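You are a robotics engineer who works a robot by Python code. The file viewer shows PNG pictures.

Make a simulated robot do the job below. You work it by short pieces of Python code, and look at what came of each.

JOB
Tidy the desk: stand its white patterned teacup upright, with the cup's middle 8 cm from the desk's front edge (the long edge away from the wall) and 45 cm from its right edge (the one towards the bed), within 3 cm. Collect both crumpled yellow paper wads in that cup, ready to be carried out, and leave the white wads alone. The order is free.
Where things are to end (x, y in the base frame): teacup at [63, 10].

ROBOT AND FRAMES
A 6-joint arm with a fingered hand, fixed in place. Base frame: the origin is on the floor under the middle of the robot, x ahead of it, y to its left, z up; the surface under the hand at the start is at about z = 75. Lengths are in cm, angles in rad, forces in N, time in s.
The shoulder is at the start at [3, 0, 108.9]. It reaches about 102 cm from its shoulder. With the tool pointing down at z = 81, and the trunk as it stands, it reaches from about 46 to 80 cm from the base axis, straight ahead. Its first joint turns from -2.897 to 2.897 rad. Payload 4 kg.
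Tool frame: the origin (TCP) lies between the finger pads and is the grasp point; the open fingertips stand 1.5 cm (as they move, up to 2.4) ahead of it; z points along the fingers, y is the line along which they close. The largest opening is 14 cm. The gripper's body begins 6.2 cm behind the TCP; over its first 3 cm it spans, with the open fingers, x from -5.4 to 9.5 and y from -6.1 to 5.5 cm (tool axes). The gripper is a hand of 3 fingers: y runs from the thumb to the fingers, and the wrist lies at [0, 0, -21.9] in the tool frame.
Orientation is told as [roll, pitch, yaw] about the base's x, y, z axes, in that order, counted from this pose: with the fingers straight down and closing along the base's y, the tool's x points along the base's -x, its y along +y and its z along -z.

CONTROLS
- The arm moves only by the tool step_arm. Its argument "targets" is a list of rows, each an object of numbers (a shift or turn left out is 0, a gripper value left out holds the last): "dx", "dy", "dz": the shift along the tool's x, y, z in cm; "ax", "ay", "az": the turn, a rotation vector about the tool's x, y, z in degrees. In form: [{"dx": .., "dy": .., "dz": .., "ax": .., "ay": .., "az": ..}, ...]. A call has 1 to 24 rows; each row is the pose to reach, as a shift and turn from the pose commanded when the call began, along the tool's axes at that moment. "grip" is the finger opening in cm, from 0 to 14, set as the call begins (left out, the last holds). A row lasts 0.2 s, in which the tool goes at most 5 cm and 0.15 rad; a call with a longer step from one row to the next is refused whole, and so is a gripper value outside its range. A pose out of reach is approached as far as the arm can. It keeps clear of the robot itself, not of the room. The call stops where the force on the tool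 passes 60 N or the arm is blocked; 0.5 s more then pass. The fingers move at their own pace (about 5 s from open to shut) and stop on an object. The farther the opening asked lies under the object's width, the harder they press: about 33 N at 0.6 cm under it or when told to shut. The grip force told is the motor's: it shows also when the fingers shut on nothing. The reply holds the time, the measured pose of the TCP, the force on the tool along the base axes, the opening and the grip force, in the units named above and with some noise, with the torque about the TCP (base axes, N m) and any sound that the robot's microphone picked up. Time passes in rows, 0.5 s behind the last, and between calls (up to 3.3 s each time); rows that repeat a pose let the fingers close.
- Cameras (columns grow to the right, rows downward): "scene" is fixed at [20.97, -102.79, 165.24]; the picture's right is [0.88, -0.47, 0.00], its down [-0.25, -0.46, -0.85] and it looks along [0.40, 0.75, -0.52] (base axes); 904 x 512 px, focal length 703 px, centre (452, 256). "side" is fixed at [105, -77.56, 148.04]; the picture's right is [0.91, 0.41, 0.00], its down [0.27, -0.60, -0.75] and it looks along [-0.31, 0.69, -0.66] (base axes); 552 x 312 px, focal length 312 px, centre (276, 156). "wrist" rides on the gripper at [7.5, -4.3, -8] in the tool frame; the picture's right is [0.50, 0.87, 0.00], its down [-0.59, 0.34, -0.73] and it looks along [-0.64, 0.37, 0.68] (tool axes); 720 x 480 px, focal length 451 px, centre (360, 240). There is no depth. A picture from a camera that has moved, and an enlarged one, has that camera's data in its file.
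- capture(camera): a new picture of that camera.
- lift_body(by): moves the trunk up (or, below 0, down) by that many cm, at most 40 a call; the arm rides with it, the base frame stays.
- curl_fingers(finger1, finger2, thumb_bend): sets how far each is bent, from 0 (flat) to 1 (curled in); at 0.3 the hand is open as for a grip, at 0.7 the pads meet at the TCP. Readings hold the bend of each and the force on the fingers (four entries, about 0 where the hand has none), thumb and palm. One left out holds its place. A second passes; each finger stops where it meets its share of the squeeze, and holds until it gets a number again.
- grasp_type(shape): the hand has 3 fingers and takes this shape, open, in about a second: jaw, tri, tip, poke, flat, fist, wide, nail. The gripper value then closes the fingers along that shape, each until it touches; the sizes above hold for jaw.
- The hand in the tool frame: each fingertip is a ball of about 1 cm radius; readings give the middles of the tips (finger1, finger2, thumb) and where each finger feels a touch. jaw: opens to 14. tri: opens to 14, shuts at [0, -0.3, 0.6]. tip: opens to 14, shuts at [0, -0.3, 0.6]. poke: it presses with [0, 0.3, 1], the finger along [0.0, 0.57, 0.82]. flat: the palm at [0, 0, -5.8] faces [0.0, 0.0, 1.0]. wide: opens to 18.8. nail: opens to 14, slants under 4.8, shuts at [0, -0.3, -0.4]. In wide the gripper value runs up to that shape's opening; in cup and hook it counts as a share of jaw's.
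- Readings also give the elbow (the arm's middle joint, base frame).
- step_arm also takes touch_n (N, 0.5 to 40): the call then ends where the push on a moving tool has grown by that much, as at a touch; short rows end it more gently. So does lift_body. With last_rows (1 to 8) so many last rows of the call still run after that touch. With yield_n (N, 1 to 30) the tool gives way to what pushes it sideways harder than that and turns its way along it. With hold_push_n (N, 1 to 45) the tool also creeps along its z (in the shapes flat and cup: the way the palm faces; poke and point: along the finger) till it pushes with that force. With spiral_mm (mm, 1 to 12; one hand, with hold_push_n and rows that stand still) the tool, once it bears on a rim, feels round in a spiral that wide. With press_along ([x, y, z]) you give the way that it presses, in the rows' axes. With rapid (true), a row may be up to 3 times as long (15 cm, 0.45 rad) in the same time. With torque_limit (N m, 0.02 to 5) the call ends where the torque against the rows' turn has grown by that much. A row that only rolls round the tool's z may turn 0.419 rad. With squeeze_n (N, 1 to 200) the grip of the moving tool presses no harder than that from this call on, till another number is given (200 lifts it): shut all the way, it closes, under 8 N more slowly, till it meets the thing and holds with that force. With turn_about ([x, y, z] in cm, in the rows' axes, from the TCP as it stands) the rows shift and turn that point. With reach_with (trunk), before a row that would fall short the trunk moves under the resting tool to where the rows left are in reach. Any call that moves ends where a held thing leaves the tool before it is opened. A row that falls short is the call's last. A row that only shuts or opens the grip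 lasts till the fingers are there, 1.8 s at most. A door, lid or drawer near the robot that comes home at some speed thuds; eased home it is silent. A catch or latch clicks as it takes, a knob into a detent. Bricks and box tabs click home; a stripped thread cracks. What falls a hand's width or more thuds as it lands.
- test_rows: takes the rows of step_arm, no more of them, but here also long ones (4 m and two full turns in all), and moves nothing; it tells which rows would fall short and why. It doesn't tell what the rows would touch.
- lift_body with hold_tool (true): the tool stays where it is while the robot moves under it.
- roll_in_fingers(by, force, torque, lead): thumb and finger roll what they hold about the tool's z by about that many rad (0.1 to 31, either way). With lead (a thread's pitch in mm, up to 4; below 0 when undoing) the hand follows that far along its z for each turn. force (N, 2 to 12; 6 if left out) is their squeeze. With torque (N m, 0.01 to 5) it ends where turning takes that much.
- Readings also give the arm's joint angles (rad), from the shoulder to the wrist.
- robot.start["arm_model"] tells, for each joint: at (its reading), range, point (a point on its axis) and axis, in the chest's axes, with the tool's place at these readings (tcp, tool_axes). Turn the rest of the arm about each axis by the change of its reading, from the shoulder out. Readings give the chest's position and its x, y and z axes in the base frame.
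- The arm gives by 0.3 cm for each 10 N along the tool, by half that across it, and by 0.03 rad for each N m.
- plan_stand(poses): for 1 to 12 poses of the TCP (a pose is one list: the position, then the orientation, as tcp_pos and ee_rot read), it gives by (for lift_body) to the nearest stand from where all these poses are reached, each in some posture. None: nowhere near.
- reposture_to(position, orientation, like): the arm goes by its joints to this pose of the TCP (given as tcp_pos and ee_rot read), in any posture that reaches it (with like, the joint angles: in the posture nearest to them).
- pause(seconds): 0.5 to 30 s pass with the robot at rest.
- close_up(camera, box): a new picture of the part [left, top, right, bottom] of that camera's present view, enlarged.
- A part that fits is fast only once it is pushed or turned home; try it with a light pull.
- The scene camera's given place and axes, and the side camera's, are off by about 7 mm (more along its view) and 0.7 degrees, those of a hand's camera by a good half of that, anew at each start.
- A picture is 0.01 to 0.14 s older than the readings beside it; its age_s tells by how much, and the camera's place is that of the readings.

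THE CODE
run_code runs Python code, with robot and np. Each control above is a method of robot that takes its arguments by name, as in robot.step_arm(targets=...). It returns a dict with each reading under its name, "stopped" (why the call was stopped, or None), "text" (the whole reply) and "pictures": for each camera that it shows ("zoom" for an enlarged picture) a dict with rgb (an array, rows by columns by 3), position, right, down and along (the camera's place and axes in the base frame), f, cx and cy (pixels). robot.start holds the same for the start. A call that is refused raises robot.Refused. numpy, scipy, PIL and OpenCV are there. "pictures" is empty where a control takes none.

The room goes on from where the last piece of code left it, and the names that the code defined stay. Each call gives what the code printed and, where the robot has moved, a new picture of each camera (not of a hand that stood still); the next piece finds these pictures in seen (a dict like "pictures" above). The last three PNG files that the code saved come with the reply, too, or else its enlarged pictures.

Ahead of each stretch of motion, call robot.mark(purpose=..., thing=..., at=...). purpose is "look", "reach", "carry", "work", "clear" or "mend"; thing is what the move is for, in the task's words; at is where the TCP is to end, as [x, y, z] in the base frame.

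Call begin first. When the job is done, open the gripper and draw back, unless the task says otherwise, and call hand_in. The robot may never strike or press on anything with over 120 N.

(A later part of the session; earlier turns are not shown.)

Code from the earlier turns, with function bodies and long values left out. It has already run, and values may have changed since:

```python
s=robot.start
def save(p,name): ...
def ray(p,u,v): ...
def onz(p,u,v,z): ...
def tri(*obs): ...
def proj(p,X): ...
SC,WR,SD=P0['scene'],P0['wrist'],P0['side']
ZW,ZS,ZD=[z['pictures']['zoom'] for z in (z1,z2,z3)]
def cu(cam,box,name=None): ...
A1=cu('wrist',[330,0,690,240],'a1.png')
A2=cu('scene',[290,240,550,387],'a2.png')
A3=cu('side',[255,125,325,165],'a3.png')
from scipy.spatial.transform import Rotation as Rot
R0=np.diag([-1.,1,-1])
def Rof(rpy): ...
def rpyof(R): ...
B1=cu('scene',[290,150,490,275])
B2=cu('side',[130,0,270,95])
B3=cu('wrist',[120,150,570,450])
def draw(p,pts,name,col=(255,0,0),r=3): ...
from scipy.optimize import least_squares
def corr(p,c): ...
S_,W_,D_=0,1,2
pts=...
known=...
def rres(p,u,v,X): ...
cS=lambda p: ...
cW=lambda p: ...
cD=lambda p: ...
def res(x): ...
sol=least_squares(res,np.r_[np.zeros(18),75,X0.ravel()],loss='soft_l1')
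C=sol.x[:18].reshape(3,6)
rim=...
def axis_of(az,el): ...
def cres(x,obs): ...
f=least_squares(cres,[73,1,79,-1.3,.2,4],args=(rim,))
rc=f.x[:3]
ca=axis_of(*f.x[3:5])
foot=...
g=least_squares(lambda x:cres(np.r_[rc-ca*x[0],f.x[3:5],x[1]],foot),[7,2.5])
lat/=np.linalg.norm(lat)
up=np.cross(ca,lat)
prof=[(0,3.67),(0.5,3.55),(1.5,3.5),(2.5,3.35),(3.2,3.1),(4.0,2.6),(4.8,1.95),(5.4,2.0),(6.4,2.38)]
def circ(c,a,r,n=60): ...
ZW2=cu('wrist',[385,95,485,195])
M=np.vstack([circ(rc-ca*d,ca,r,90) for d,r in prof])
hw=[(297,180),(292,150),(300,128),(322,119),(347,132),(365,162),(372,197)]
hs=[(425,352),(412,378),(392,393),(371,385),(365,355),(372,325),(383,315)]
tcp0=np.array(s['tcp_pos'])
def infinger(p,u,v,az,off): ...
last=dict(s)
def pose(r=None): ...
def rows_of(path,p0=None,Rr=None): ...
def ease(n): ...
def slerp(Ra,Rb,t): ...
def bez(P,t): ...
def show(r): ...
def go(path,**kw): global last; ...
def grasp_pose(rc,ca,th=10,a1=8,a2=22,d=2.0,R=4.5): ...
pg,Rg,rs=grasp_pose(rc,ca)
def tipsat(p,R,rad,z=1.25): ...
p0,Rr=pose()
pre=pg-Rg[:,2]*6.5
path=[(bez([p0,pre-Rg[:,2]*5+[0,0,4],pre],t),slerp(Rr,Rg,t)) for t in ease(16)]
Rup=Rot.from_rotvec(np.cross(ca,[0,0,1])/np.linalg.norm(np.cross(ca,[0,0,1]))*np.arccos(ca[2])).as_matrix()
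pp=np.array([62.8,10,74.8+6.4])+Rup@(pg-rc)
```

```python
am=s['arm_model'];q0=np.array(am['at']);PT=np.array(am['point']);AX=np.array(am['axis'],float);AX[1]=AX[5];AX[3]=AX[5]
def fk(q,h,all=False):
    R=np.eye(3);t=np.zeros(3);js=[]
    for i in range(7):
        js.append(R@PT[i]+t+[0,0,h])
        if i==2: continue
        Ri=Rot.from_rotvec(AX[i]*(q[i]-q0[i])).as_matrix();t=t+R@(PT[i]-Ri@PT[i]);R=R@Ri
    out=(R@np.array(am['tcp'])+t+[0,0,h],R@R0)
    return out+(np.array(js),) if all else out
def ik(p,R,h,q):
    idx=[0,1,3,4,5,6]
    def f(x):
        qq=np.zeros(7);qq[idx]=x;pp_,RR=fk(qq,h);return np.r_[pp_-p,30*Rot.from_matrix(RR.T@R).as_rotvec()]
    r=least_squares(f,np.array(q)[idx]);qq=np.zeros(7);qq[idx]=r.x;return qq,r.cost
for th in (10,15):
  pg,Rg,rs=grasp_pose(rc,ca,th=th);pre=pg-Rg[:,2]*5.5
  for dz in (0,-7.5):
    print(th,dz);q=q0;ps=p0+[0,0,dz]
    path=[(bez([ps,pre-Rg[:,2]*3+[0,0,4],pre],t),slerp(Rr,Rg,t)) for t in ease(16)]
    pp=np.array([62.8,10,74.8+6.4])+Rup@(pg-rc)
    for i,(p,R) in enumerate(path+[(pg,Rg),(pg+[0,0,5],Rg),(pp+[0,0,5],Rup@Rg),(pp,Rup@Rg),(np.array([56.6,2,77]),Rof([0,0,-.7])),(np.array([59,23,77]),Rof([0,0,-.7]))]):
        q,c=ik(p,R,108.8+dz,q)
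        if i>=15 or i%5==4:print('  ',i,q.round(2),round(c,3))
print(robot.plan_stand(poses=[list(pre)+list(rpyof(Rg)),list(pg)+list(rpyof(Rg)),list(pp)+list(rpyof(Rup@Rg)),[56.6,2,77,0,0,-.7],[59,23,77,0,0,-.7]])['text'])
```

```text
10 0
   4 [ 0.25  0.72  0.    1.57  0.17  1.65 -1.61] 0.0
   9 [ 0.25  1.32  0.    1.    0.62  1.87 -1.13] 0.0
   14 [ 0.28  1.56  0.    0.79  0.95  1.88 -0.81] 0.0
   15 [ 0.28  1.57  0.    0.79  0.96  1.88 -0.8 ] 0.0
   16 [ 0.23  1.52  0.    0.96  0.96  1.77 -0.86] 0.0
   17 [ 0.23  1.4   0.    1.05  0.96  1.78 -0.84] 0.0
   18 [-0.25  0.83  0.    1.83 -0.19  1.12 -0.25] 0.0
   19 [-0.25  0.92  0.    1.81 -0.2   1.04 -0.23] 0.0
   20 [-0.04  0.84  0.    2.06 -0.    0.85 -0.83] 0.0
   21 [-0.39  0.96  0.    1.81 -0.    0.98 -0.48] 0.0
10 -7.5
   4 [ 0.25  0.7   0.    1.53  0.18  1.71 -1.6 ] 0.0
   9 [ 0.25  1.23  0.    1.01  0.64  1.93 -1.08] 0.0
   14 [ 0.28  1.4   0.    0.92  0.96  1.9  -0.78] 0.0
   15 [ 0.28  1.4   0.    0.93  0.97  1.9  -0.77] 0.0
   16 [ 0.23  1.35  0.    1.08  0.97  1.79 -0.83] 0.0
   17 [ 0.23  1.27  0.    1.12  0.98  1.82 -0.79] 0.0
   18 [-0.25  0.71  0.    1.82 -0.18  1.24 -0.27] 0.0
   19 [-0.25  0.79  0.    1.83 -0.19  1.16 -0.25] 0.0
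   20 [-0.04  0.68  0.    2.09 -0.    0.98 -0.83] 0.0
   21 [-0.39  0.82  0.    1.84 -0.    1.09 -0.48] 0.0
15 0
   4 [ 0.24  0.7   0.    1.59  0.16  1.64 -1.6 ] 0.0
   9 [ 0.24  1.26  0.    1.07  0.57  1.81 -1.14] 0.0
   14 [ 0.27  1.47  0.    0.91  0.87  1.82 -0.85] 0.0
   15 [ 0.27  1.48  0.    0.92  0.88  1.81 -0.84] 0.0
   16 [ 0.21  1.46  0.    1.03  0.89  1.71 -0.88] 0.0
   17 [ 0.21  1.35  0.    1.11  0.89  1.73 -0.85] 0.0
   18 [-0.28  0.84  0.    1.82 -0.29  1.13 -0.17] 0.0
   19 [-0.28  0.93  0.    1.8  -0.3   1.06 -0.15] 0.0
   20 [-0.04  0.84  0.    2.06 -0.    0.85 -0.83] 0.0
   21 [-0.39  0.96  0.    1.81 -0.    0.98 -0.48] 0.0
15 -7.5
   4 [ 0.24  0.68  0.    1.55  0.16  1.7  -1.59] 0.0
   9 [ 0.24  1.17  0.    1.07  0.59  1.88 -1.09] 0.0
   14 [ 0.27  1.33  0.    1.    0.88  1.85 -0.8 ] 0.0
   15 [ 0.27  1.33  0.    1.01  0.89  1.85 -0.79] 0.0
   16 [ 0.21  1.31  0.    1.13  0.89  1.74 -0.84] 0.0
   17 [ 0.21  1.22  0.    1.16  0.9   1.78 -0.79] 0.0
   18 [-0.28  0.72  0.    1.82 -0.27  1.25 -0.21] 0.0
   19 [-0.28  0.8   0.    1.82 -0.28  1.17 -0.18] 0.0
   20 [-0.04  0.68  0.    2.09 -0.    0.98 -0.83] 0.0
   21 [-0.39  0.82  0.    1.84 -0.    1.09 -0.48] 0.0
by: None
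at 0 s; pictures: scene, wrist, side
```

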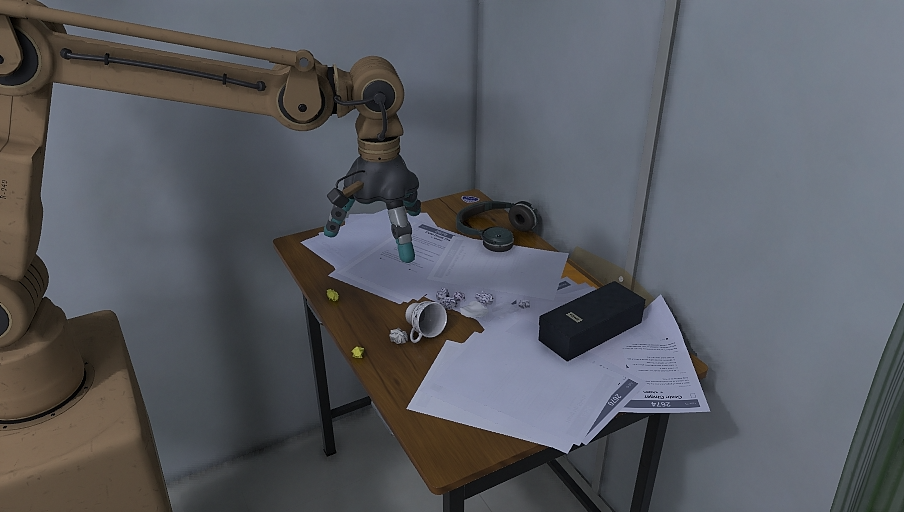

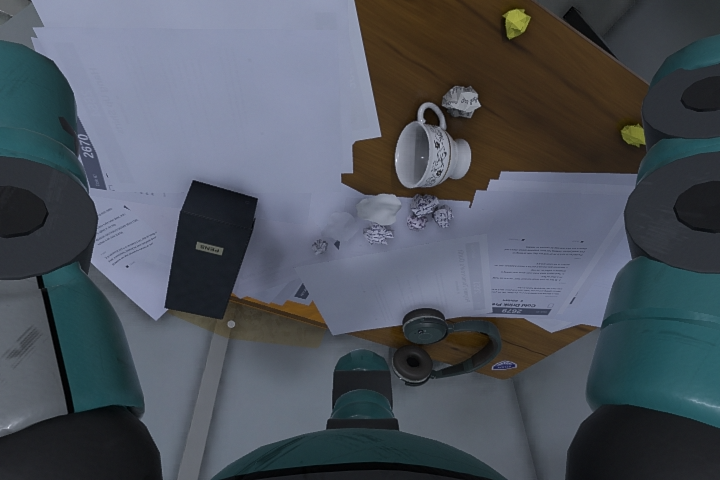

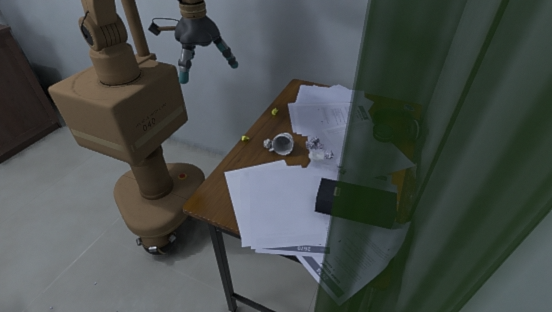

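```python
for th in (12,15,20):
    pg,Rg,rs=grasp_pose(rc,ca,th=th);pre=pg-Rg[:,2]*5.0;pp=np.array([62.8,10,74.8+6.4])+Rup@(pg-rc)
    for n,ps in dict(pre=list(pre)+list(rpyof(Rg)),g=list(pg)+list(rpyof(Rg)),pl=list(pp)+list(rpyof(Rup@Rg))).items():
        print(th,n,robot.plan_stand(poses=[ps])['text'])
    print(robot.test_rows(targets=rows_of([(pre,Rg)]))['text'])
for ps in ([56.6,2,77,0,0,-.7],[59,23,77,0,0,-.7]): print(robot.plan_stand(poses=[ps])['text'])
```

```text
12 pre by: None
12 g by: None
12 pl by: 0.0
would fall short: row 1 (row 1: joint 2, 5 at its end (1 is at the shoulder); short by 2.2 cm and 0.087 rad; the last pose is in reach with the trunk moved by -5.0 cm; with reach_with the robot looks for a place from which the rows are in reach)
fingertips at the last pose, as now bent (base frame): [[73.2, 2.6, 89.5], [79.8, -2.8, 78.4], [66.1, -4.5, 79.9]]
15 pre by: None
15 g by: None
15 pl by: 0.0
would fall short: row 1 (row 1: joint 2 at its end (1 is at the shoulder); short by 1.1 cm and 0.035 rad; the last pose is in reach with the trunk moved by -5.0 cm; with reach_with the robot looks for a place from which the rows are in reach)
fingertips at the last pose, as now bent (base frame): [[73.1, 3.2, 89.4], [79.8, -2.8, 78.7], [66.0, -4.4, 80.2]]
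20 pre by: None
20 g by: 0.0
20 pl by: 0.0
every row is in reach
fingertips at the last pose, as now bent (base frame): [[72.9, 4.3, 89.3], [79.7, -2.7, 79.2], [66.0, -4.1, 80.6]]
by: 0.0
by: 0.0
at 0 s; pictures: scene, wrist, side
```

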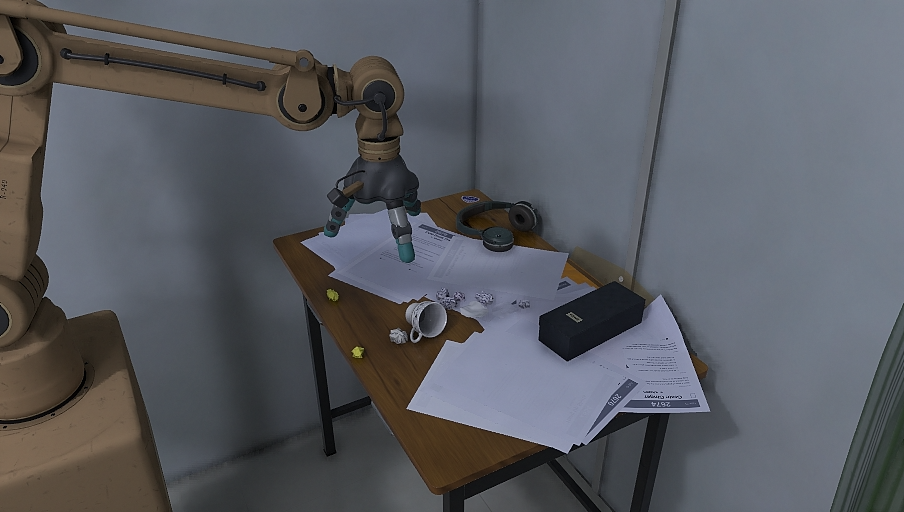

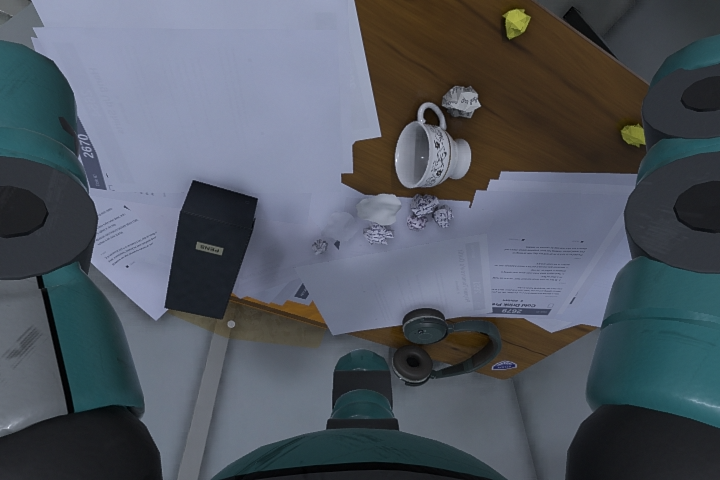

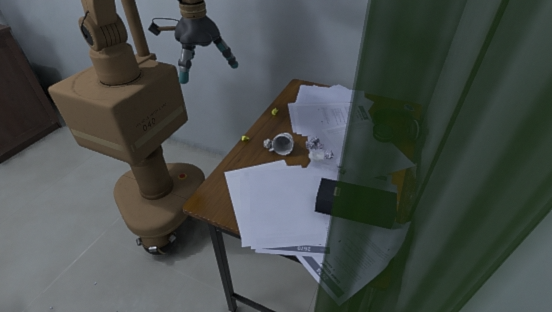

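```python
pg,Rg,rs=grasp_pose(rc,ca,th=12);pre=pg-Rg[:,2]*5.5
robot.mark(purpose='reach',thing='white patterned teacup',at=[round(float(x),1) for x in pg])
last=robot.lift_body(by=-7.5);print(last['tcp_pos'],last['stopped'])
p0,Rr=pose()
path=[(bez([p0,pre-Rg[:,2]*3+[0,0,4],pre],t),slerp(Rr,Rg,t)) for t in ease(15)]
tr=robot.test_rows(targets=rows_of(path+[(pg,Rg)]))['text'];print(tr)
if tr.startswith('every'): go(path,grip=10.0)
```

```text
[56.34, -15.57, 105.37] None
every row is in reach
fingertips at the last pose, as now bent (base frame): [[72.4, 6.8, 86.6], [79.0, 1.3, 75.6], [65.3, -0.4, 77.1]]
t: 4.8
tcp_pos: [73.33, -2.56, 82.9]
ee_rot: [0.587, 0.913, -0.689]
wrist_force: [0.5, 0.3, 0.0]
moment: [-0.02, 0.0, 0.0]
gripper_width: 10.01
grip_force: 0.1
shape: jaw
bend: [0.41, 0.41, 0.41]
finger forces: [0.0, 0.1, 0.1, 0.0, 0.0, 0.0]
fingertips: [[5.23, 2.95, 0.43], [-5.35, 3.13, 0.5], [-0.09, -6.04, 0.64]]
joint angles: [0.279, 1.4, 0.0, 1.986, 0.988, 1.965, -0.653]
elbow: [37.47, -10.08, 107.56]
joints allow a turn about the tool's z of: [3.665, -2.269]
trunk travel left (down, up): [-1.3, 57.7]
chest position: [0.07, 0.1, 101.36]
chest axes: [[1.0, 0.0, -0.0005], [0.0, 1.0, 0.0001], [0.0005, -0.0001, 1.0]]
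at 5 s; pictures: scene, wrist, side
```

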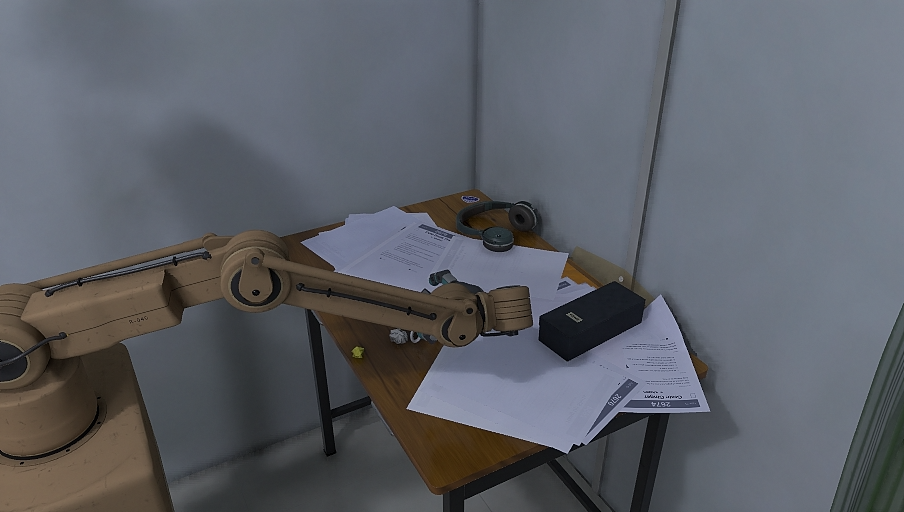

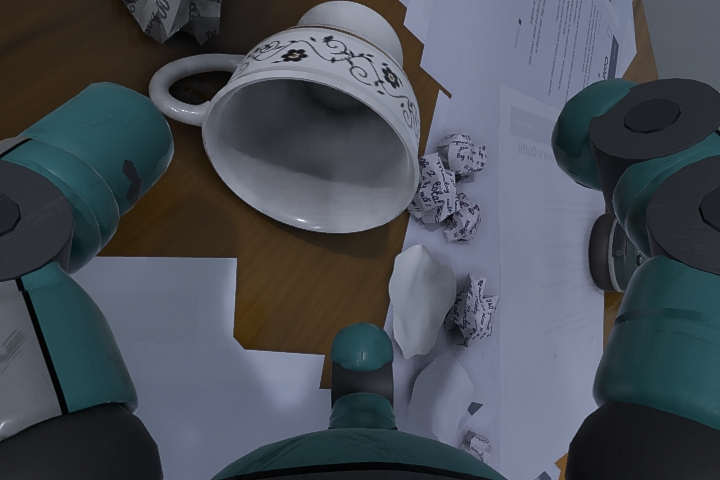

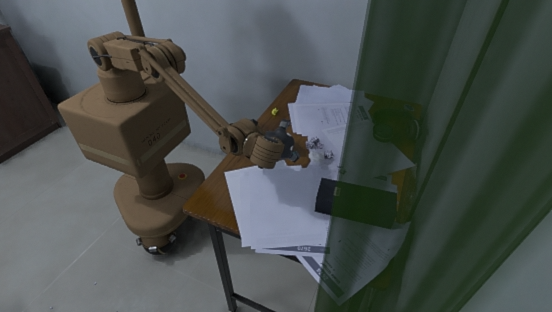

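```python
W1=seen['wrist'];r1_=dict(last);Rt1=Rof(last['ee_rot']);Rt0=Rof(s['ee_rot'])
def corrT(p,c,Rt): return corr(p,np.r_[Rt@c[:3],Rt@c[3:]])
Ct=np.r_[Rt0.T@C[1,:3],Rt0.T@C[1,3:]]
tips1=np.array(last['tcp_pos'])+np.array(last['fingertips'])@Rt1.T
pw=corrT(W1,Ct,Rt1)
balls=np.vstack([circ(t,(t-pw['position'])/np.linalg.norm(t-pw['position']),1.0) for t in tips1])
Xp=sol.x[19:].reshape(-1,3)
draw(pw,np.vstack([M,balls,Xp[:6]]),'w1.png',r=1)
G1=cu('wrist',[130,0,490,240],'w2.png')
G2=cu('side',[230,105,350,175]);draw(cD(G2),tips1,'w3.png',r=2)
print(proj(pw,Xp[:6]),proj(pw,tips1),W1['position'])
```

```text
[[242.06245885 257.02868366]
 [395.09351566  -8.18307969]
 [407.03921367  23.63776903]
 [423.58024463  65.00006164]
 [348.16249461 386.49002369]
 [329.8435386  353.48060257]] [[603.113566   146.00108565]
 [362.59891588 356.19699253]
 [121.88284544 145.57380091]] [67.3  -7.98 91.27]
at 5 s; pictures: w1.png, w2.png, w3.png
```

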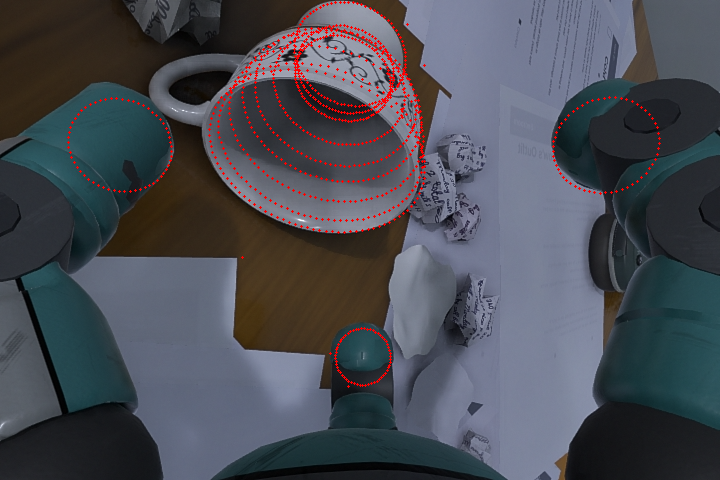

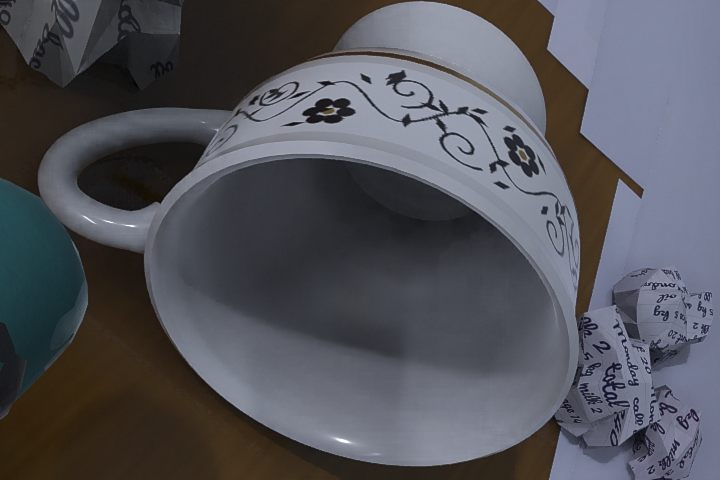

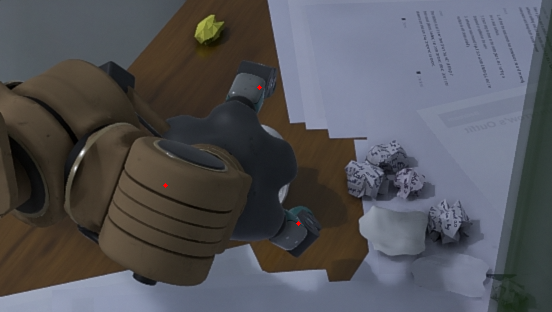

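```python
for p in (WR,ZW,A1,B3,ZW2): p['Rt']=Rt0
for p in (W1,G1): p['Rt']=Rt1
pts[0][0].append((W_,W1,237,258));pts[2][0].append((W_,G1,547,49));pts[3][0].append((W_,G1,581,131));pts[5][0].append((W_,W1,325,355))
known+= [(W_,W1,362,353,tips1[1])]
def cc(c,p,C): return corrT(p,C[1],p['Rt']) if c==W_ else corr(p,C[c])
rimobs=[(W_,ZW,rim[0][1]),(S_,ZS,rim[1][1]),(D_,A3,rim[2][1]),(W_,G1,[(145,260),(160,207),(200,169),(250,147),(310,141),(380,152),(450,182),(520,236),(565,300),(578,350),(565,405),(520,445),(420,466),(330,453),(240,410),(180,350),(153,305)])]
footobs=[(W_,ZW,foot[0][1]),(S_,ZS,foot[1][1]),(D_,A3,foot[2][1]),(W_,G1,[(336,48),(360,17),(415,1),(470,14),(520,52),(545,105)])]
def res2(x):
    C=x[:18].reshape(3,6);cp=x[18:26];X=x[26:].reshape(-1,3);r=[]
    for i,k in enumerate([1,.55,1]): r+=list(C[i,:3]/(.6*k))+list(C[i,3:]/(np.radians(.6)*k))
    for (o,con),Xi in zip(pts,X):
        for c,p,u,v in o: r+=list(rres(cc(c,p,C),u,v,Xi)/(0.08 if (p['f']>1200 or p is W1 or p is G1) else 0.25))
        if con: r.append((Xi[2]-X[:6,2].mean())/.2)
    for c,p,u,v,Xi in known: r+=list(rres(cc(c,p,C),u,v,Xi)/.25)
    r+=list(np.array(cres(cp[:6],[(cc(c,p,C),l) for c,p,l in rimobs]))/.12)
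    r+=list(np.array(cres(np.r_[cp[:3]-axis_of(*cp[3:5])*cp[6],cp[3:5],cp[7]],[(cc(c,p,C),l) for c,p,l in footobs]))/.12)
    return np.array(r)
sol2=least_squares(res2,np.r_[C[0],Ct,C[2],f.x,g.x,Xp.ravel()],loss='soft_l1')
C2=sol2.x[:18].reshape(3,6);cp=sol2.x[18:26];print(C2.round(4),cp.round(3),np.degrees(cp[3:5]),sol2.cost);print(sol2.x[26:].reshape(-1,3).round(2)[:10])
cS=lambda p:cc(0,p,C2);cW=lambda p:cc(1,p,C2);cD=lambda p:cc(2,p,C2)
rc=cp[:3];ca=axis_of(*cp[3:5]);H=cp[6]
print('low foot',(rc-ca*H)[2]-cp[7]*np.cos(cp[4]))
Y1=tri((cS(A2),237,391),(cW(A1),373,46),(cD(ZD),111,161));Y2=tri((cS(A2),148,191),(cW(A1),609,270),(cD(ZD),234,48));WH=tri((cS(ZS),283,358),(cW(ZW),433,109),(cD(ZD),206,181));print(Y1,Y2,WH)
lat=np.cross([0,0,1],ca);lat/=np.linalg.norm(lat);up=np.cross(ca,lat)
hg=[(145,230),(100,224),(65,198),(62,160),(100,135),(160,123),(215,124)]
for ang in (30,33,36):
    h=-lat*np.cos(np.radians(ang))-up*np.sin(np.radians(ang));n=np.cross(h,ca);print(ang)
    for p,l in((cW(ZW),hw),(cS(ZS),hs),(cW(G1),hg)):
        out=[]
        for u,v in l:
            o,d=ray(p,u,v);X=o+d*((rc-o)@n)/(d@n);out.append((round(-(X-rc)@ca,2),round((X-rc)@h,2)))
        print('  ',np.array(out).tolist())
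pg2,Rg2,rs=grasp_pose(rc,ca,th=12,d=2.3);print(pg2,pg,rs)
for rad in (6.05,5.0):
  for z in (.55,1.2):
    T=tipsat(pg2,Rg2,rad,z);print(rad,z,T.round(2).tolist(),((T-rc)@np.c_[-ca,lat,up]).round(2).tolist(),np.linalg.norm(T[2]-WH[0]).round(2))
```

```text
[[-2.090e-02  1.226e-01 -1.407e-01 -3.100e-03  3.000e-04 -3.900e-03]
 [ 2.755e-01 -2.580e-02  4.168e-01 -2.000e-04  3.300e-03  5.000e-04]
 [ 1.740e-01  2.443e-01 -2.051e-01  7.000e-04 -3.000e-04  2.200e-03]] [72.323  0.506 78.978 -1.386  0.313  3.678  6.387  2.372] [-79.43754348  17.92613861] 8.996030387692034
[[ 74.14  -2.25  75.05]
 [ 71.07  13.72  75.02]
 [ 72.72  13.46  74.99]
 [ 75.    13.    75.1 ]
 [ 82.75  -2.97  75.04]
 [ 80.67  -2.46  75.01]
 [ 58.51 -16.19  75.07]
 [ 61.06  32.32  74.97]
 [109.84  50.55  75.02]
 [116.3   13.18  75.37]]
low foot 74.75550626014099
(array([56.48,  2.04, 75.56]), [0.01, 0.04, 0.03]) (array([58.96, 23.17, 75.68]), [0.07, 0.13, 0.08]) (array([65.63,  2.71, 75.79]), [0.01, 0.06, 0.05])
30
   [[0.47, 3.64], [0.09, 4.54], [0.24, 5.23], [1.0, 5.6], [2.03, 5.31], [2.95, 4.47], [3.49, 3.39]]
   [[0.08, 3.93], [-0.2, 4.89], [0.18, 5.6], [1.36, 5.61], [2.63, 4.75], [3.33, 3.72], [3.18, 3.27]]
   [[0.32, 3.83], [0.07, 4.46], [0.29, 5.11], [1.04, 5.47], [1.93, 5.2], [2.81, 4.5], [3.39, 3.69]]
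33
   [[0.6, 3.64], [0.24, 4.54], [0.41, 5.24], [1.19, 5.6], [2.22, 5.32], [3.11, 4.46], [3.62, 3.39]]
   [[0.37, 3.86], [0.15, 4.81], [0.59, 5.5], [1.77, 5.52], [2.98, 4.67], [3.61, 3.65], [3.42, 3.21]]
   [[0.51, 3.88], [0.28, 4.54], [0.54, 5.21], [1.33, 5.59], [2.22, 5.31], [3.08, 4.58], [3.62, 3.74]]
36
   [[0.72, 3.64], [0.39, 4.55], [0.59, 5.25], [1.39, 5.62], [2.42, 5.33], [3.28, 4.47], [3.74, 3.39]]
   [[0.64, 3.81], [0.5, 4.75], [0.98, 5.43], [2.17, 5.44], [3.32, 4.6], [3.88, 3.6], [3.66, 3.16]]
   [[0.7, 3.95], [0.5, 4.63], [0.81, 5.34], [1.63, 5.73], [2.53, 5.44], [3.37, 4.67], [3.86, 3.81]]
[72.1352248   2.40916166 80.00252392] [72.29932998  2.15392095 80.14816092] 5.019097822426847
6.05 0.55 [[72.22, 5.96, 84.93], [77.13, 1.98, 76.57], [66.79, 0.7, 77.68]] [[3.28, 0.9, 7.32], [1.28, 5.0, -2.11], [1.54, -5.41, -0.87]] 2.99
6.05 1.2 [[72.12, 6.51, 84.61], [77.03, 2.53, 76.25], [66.69, 1.25, 77.36]] [[3.92, 0.9, 7.19], [1.91, 5.0, -2.25], [2.18, -5.41, -1.0]] 2.39
5.0 0.55 [[72.19, 5.42, 84.03], [76.25, 2.13, 77.12], [67.7, 1.08, 78.03]] [[3.07, 0.77, 6.3], [1.41, 4.16, -1.5], [1.63, -4.44, -0.46]] 3.46
5.0 1.2 [[72.09, 5.98, 83.7], [76.15, 2.69, 76.8], [67.6, 1.63, 77.71]] [[3.7, 0.77, 6.17], [2.05, 4.16, -1.63], [2.26, -4.44, -0.6]] 2.95
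at 5 s; pictures: none, as the robot has not moved
```

```python
pg,Rg2,rs=grasp_pose(rc,ca,th=12,d=2.2)
cmd=[pre.copy(),Rg.copy()]
def go(path,**kw):
    global last
    last=robot.step_arm(targets=rows_of(path,*cmd),**kw);print(last['text'])
    cmd[:]=list(pose()) if last['stopped'] else [np.array(path[-1][0],float),path[-1][1]]
    return last
go([(pre+(pg-pre)*t,slerp(Rg,Rg2,t)) for t in ease(8)],grip=9.65,touch_n=4)
Rg=Rg2;print(pg,rpyof(Rg))
_=cu('side',[240,115,330,170],'g1.png');_=cu('scene',[370,275,490,355],'g2.png')
```

```text
t: 7.6
tcp_pos: [72.08, 2.22, 79.83]
ee_rot: [0.594, 0.92, -0.685]
wrist_force: [0.4, 0.0, -0.4]
moment: [0.0, 0.01, -0.02]
gripper_width: 9.65
grip_force: 0.1
shape: jaw
bend: [0.42, 0.42, 0.42]
finger forces: [0.1, 0.0, 0.1, 0.1, 0.0, 0.0]
fingertips: [[5.09, 2.87, 0.56], [-5.09, 2.92, 0.42], [-0.01, -5.89, 0.66]]
joint angles: [0.222, 1.379, 0.0, 2.117, 1.007, 1.918, -0.616]
elbow: [37.85, -7.79, 108.36]
joints allow a turn about the tool's z of: [3.491, -2.269]
trunk travel left (down, up): [-1.3, 57.7]
chest position: [0.06, 0.12, 101.35]
chest axes: [[1.0, 0.0, -0.0004], [0.0, 1.0, -0.0001], [0.0004, 0.0001, 1.0]]
[72.15266564  2.31562842 80.03330299] [ 0.59634569  0.92359309 -0.68145928]
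at 8 s; pictures: scene, wrist, side, g1.png, g2.png
```

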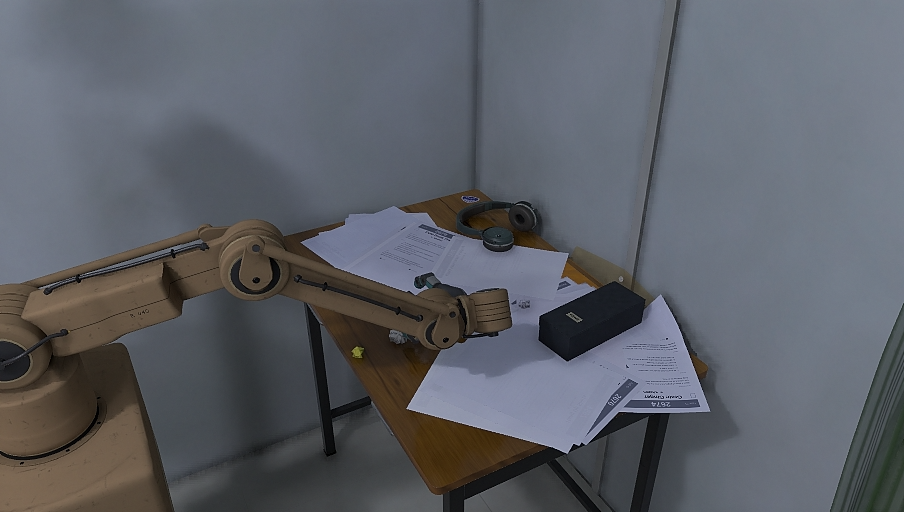

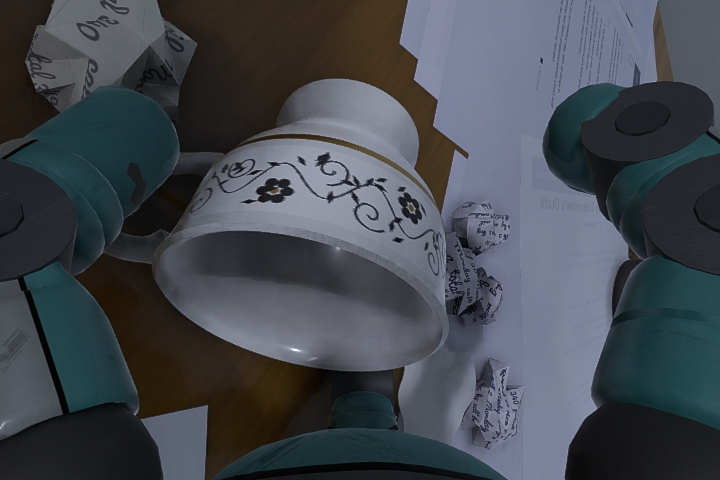

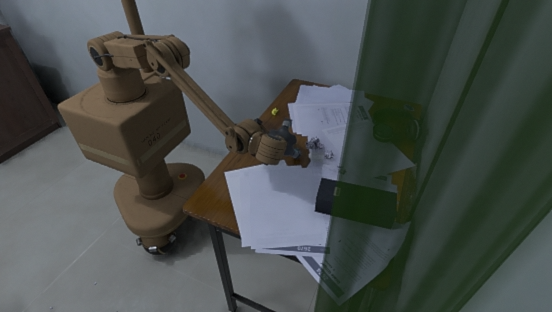

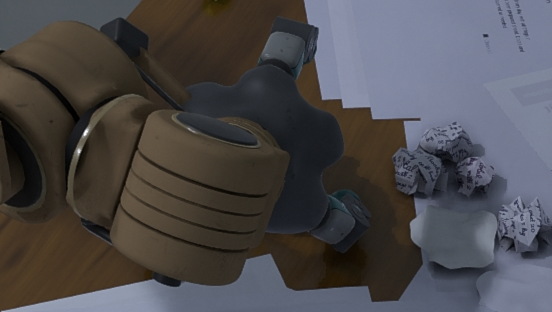

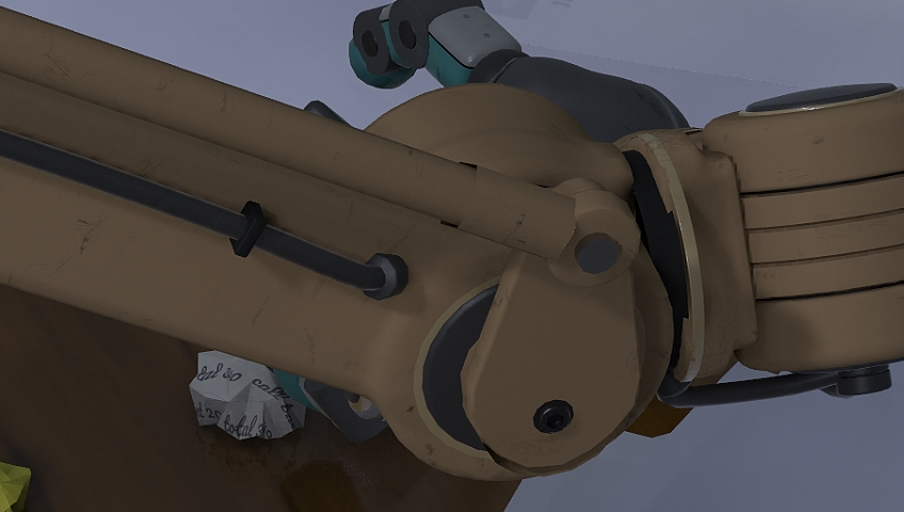

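```python
go([(pg,Rg)],grip=0,squeeze_n=12)
def wcam(p=None,r=None):
    p=p or robot.capture(camera='wrist')['pictures']['wrist'];p=dict(p);p['Rt']=Rof((r or last)['ee_rot']);return cW(p)
def cupM(rc,ca): return np.vstack([circ(rc-ca*d,ca,r,90) for d,r in [(0,3.68),(3.2,3.15),(6.39,2.37)]])
draw(wcam(),cupM(rc,ca),'w1.png',r=1)
```

```text
t: 10.9
tcp_pos: [72.07, 2.21, 79.82]
ee_rot: [0.591, 0.919, -0.685]
wrist_force: [0.1, -0.2, -0.1]
mean force: [-0.09, 0.07, 0.01]
moment: [-0.01, 0.0, 0.01]
gripper_width: 6.71
grip_force: 11.8
shape: jaw
bend: [0.61, 0.49, 0.48]
finger forces: [9.2, 10.1, 0.0, 0.0, 10.9, 0.0]
fingertips: [[2.52, 1.39, 0.38], [-4.26, 2.35, 0.51], [0.03, -4.86, 0.53]]
touch: [[1.95, 0.95, 0.34], [-3.58, 1.93, 0.25], [-0.24, -4.19, 0.44]]
joint angles: [0.222, 1.379, 0.0, 2.117, 1.007, 1.92, -0.614]
elbow: [37.94, -7.98, 108.52]
joints allow a turn about the tool's z of: [3.491, -2.269]
trunk travel left (down, up): [-1.3, 57.7]
chest position: [0.06, 0.11, 101.35]
chest axes: [[1.0, 0.0, -0.0004], [0.0, 1.0, 0.0], [0.0004, 0.0, 1.0]]
at 11 s; pictures: scene, wrist, side, w1.png
```

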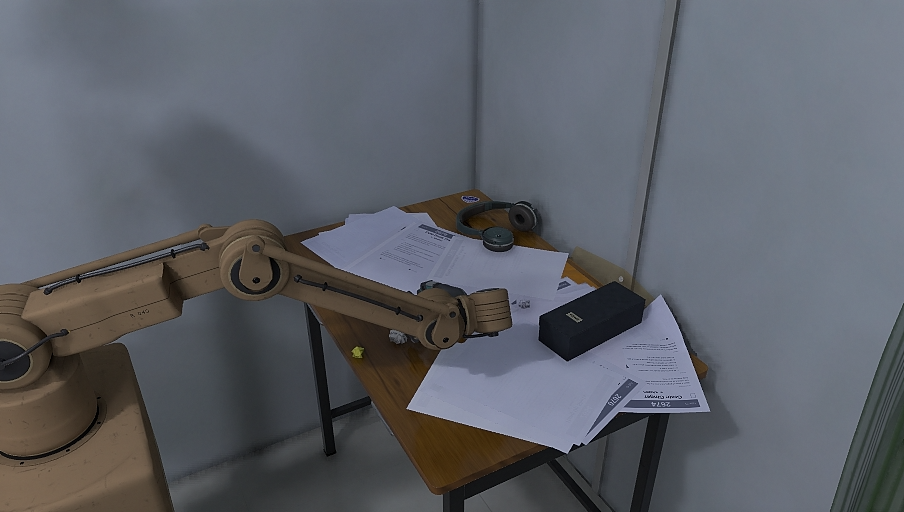

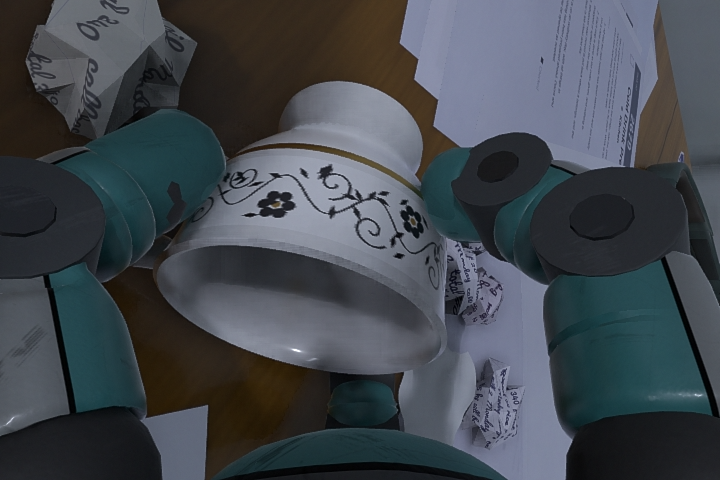

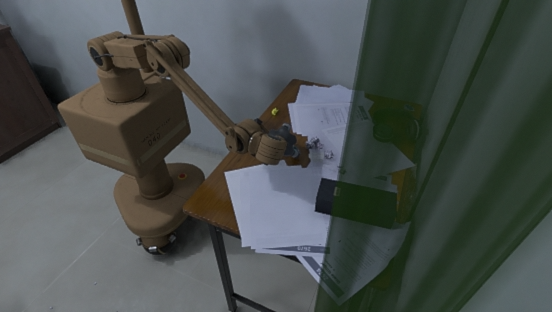

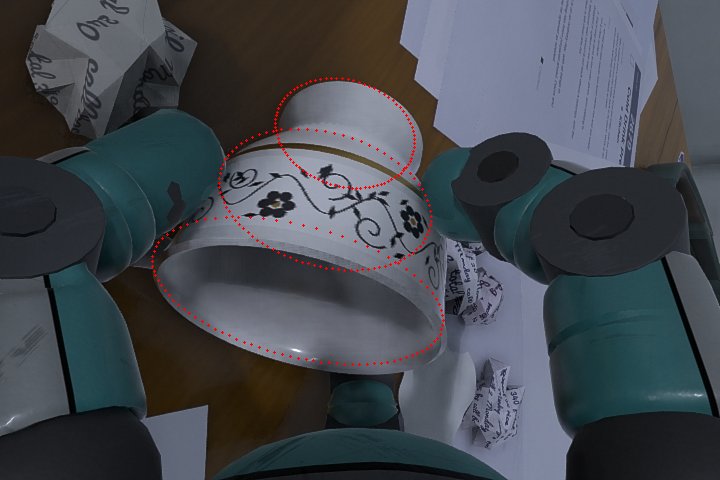

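```python
G3=cu('wrist',[60,60,540,380],'w2.png');G3c=wcam(G3)
```

```text
at 11 s; pictures: w2.png
```

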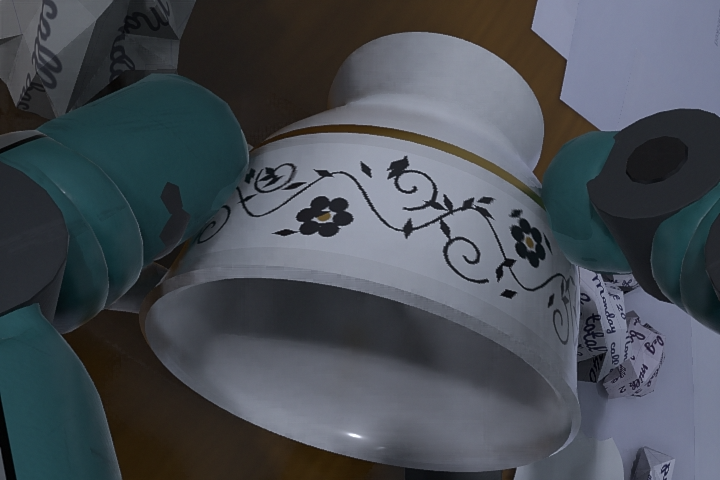

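```python
def fitcup(p,rimp,footp,rc0,ca0):
    e1=np.cross(ca0,[0.1,1,0.3] if abs(ca0[2])>.7 else [0,0,1]);e1/=np.linalg.norm(e1);e2=np.cross(ca0,e1)
    def un(x): a=ca0+e1*x[3]+e2*x[4];return x[:3],a/np.linalg.norm(a)
    def dist(c,a,r,l):
        Q=proj(p,circ(c,a,r,400));A=Q[:-1];B=Q[1:]-A;out=[]
        for q in l:
            t=np.clip(((q-A)*B).sum(1)/(B*B).sum(1),0,1);D=q-A-B*t[:,None];i=np.argmin((D*D).sum(1));out.append(np.linalg.norm(D[i])*np.sign(B[i,0]*D[i,1]-B[i,1]*D[i,0]))
        return out
    def r(x):
        c,a=un(x);return dist(c,a,3.678,np.array(rimp,float))+dist(c-a*H,a,2.372,np.array(footp,float))
    so=least_squares(r,np.r_[rc0,0,0],diff_step=None);print(np.round(so.fun,1));return un(so.x)
rimp=[(140,318),(150,292),(180,275),(240,265),(310,267),(380,283),(450,310),(510,341),(555,378),(579,415),(570,445),(530,464),(470,471),(400,466),(320,449),(250,423),(190,388),(153,352)]
footp=[(329,100),(338,70),(365,44),(420,31),(470,42),(515,70),(540,105),(543,140)]
rc2,ca2=fitcup(G3c,rimp,footp,rc,ca);print(rc2,ca2,np.degrees(np.arcsin(ca2[2])),rc2-ca2*H)
pm,Rm=pose();rcT=Rm.T@(rc2-pm);caT=Rm.T@ca2;print(rcT,caT)
def upright(R,caT):
    a=R@caT;k=np.cross(a,[0,0,1]);return Rot.from_rotvec(k/np.linalg.norm(k)*np.arccos(a[2])).as_matrix()@R
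Rp=upright(Rg,caT);ftT=rcT-caT*H
goal=np.array([62.7,10,74.8])
f0=pg+Rg@ftT;f1=goal+[0,0,2.0]
n=20;path=[]
for t in ease(n):
    tr_=np.clip((t-.08)/.85,0,1);tr_=0.5*tr_+0.5*tr_*tr_*(3-2*tr_)
    R=slerp(Rg,Rp,tr_);ft=bez([f0,f0+[0,0,7],f1+[0,0,7],f1],t);path.append((ft-R@ftT,R))
hT=Rm.T@(-lat*np.cos(np.radians(33))-up*np.sin(np.radians(33)))
pv,Rv=pg,Rg
for p,R in path:
    c=p+R@rcT;a=R@caT;Mx=np.vstack([circ(c-a*d,a,r,40) for d,r in prof]+[[c-a*d+R@hT*r for d,r in[(0,4.5),(1.3,5.95),(2.5,5.6),(3.5,4.7)]]])
    print(p.round(1),round(np.linalg.norm(p-pv),1),round(Rot.from_matrix(Rv.T@R).magnitude(),3),Mx[:,2].min().round(1),np.linalg.norm(Mx-WH[0],axis=1).min().round(1));pv,Rv=p,R
print(rpyof(Rp),Rp@hT,robot.test_rows(targets=rows_of(path,*cmd))['text'])
```

```text
[-3.  -1.8 -1.   0.5  3.2  1.8 -1.1 -1.7 -3.2 -0.4  0.7 -0.7 -0.4  0.4
  1.8  2.1  0.9 -1.1  1.7  0.1  0.5  1.9  1.1  0.9  0.8 -1. ]
[72.45798973  0.20579963 79.18307512] [ 0.18560361 -0.94574846  0.26666674] 15.466014176225572 [71.2725586   6.24619775 77.4799021 ]
[-1.45781057 -0.60550067 -1.44263153] [-0.23816109 -0.09181788 -0.96687578]
[72.2  2.3 80.2] 0.2 0.0 75.6 2.6
[72.1  2.3 80.6] 0.4 0.0 76.0 2.7
[72.1  2.4 81.2] 0.6 0.0 76.6 2.9
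[71.9  2.5 82. ] 0.8 0.02 77.4 3.2
[71.6  2.7 83. ] 1.1 0.053 78.2 3.8
[71.   3.1 84.1] 1.2 0.076 79.0 4.5
[70.3  3.7 85. ] 1.3 0.099 79.7 5.3
[69.5  4.4 85.9] 1.4 0.119 80.3 6.2
[68.5  5.3 86.5] 1.5 0.134 80.8 6.4
[67.4  6.3 86.8] 1.5 0.143 81.0 6.5
[66.3  7.3 86.8] 1.5 0.143 81.1 6.6
[65.3  8.3 86.5] 1.5 0.135 80.9 6.6
[64.4  9.2 86. ] 1.4 0.121 80.6 6.5
[63.7 10.  85.2] 1.3 0.101 80.1 6.4
[63.1 10.5 84.3] 1.2 0.078 79.4 6.2
[62.8 10.9 83.4] 1.0 0.056 78.7 6.0
[62.6 11.1 82.6] 0.9 0.029 78.0 5.8
[62.5 11.1 82. ] 0.6 0.0 77.4 5.7
[62.5 11.1 81.5] 0.4 0.0 76.9 5.6
[62.5 11.1 81.4] 0.2 0.0 76.8 5.6
[-0.09467954 -0.24047202 -0.9681465 ] [-0.72084307 -0.69291951  0.01574227] every row is in reach
fingertips at the last pose, as now bent (base frame): [[62.3, 13.7, 80.2], [66.8, 8.9, 81.6], [58.5, 8.3, 81.3]]
at 11 s; pictures: scene, wrist, side
```

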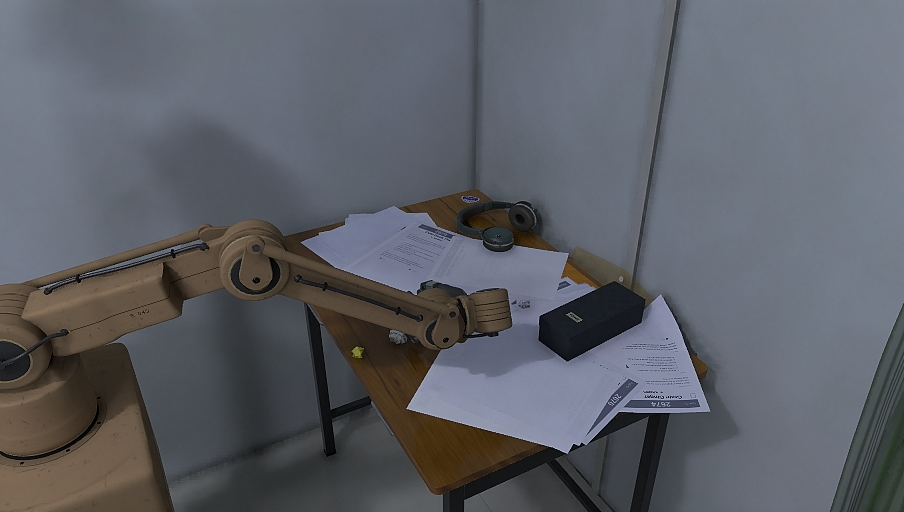

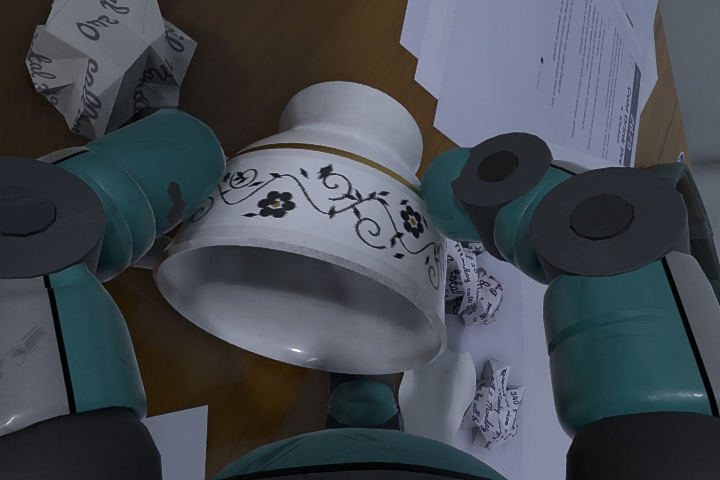

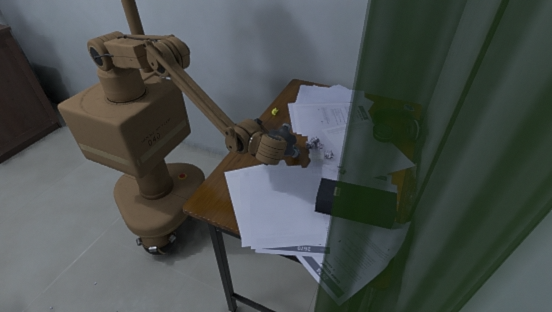

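```python
robot.mark(purpose='carry',thing='white patterned teacup',at=[round(float(x),1) for x in goal-Rp@ftT])
go(path)
pm,Rm=pose();rc3=pm+Rm@rcT;ca3=Rm@caT
K1=cu('scene',[320,275,440,355]);K2=cu('side',[235,100,305,150]);K3=cu('wrist',[60,60,540,380])
draw(cS(K1),cupM(rc3,ca3),'k1.png',r=1);draw(cD(K2),cupM(rc3,ca3)[::2],'k2.png',r=1);draw(wcam(K3),cupM(rc3,ca3),'k3.png',r=1)
```

```text
t: 15.4
tcp_pos: [62.41, 11.23, 81.19]
ee_rot: [-0.093, -0.241, -0.967]
wrist_force: [-0.4, 0.1, -0.4]
moment: [0.03, 0.02, -0.03]
gripper_width: 6.67
grip_force: 11.8
shape: jaw
bend: [0.6, 0.49, 0.48]
finger forces: [8.9, 10.4, 0.0, 0.0, 10.9, 0.0]
fingertips: [[2.48, 1.43, 0.46], [-4.1, 2.42, 0.44], [0.03, -4.86, 0.53]]
touch: [[1.89, 1.05, 0.37], [-3.65, 1.94, 0.22], [-0.2, -4.14, 0.38]]
joint angles: [-0.278, 0.824, 0.0, 2.353, -0.258, 1.583, -0.318]
elbow: [28.36, 7.49, 126.1]
joints allow a turn about the tool's z of: [3.316, -2.618]
trunk travel left (down, up): [-1.3, 57.7]
chest position: [0.06, 0.13, 101.35]
chest axes: [[1.0, 0.0, -0.0004], [0.0, 1.0, -0.0002], [0.0004, 0.0002, 1.0]]
at 15 s; pictures: scene, wrist, side, k1.png, k2.png, k3.png
```

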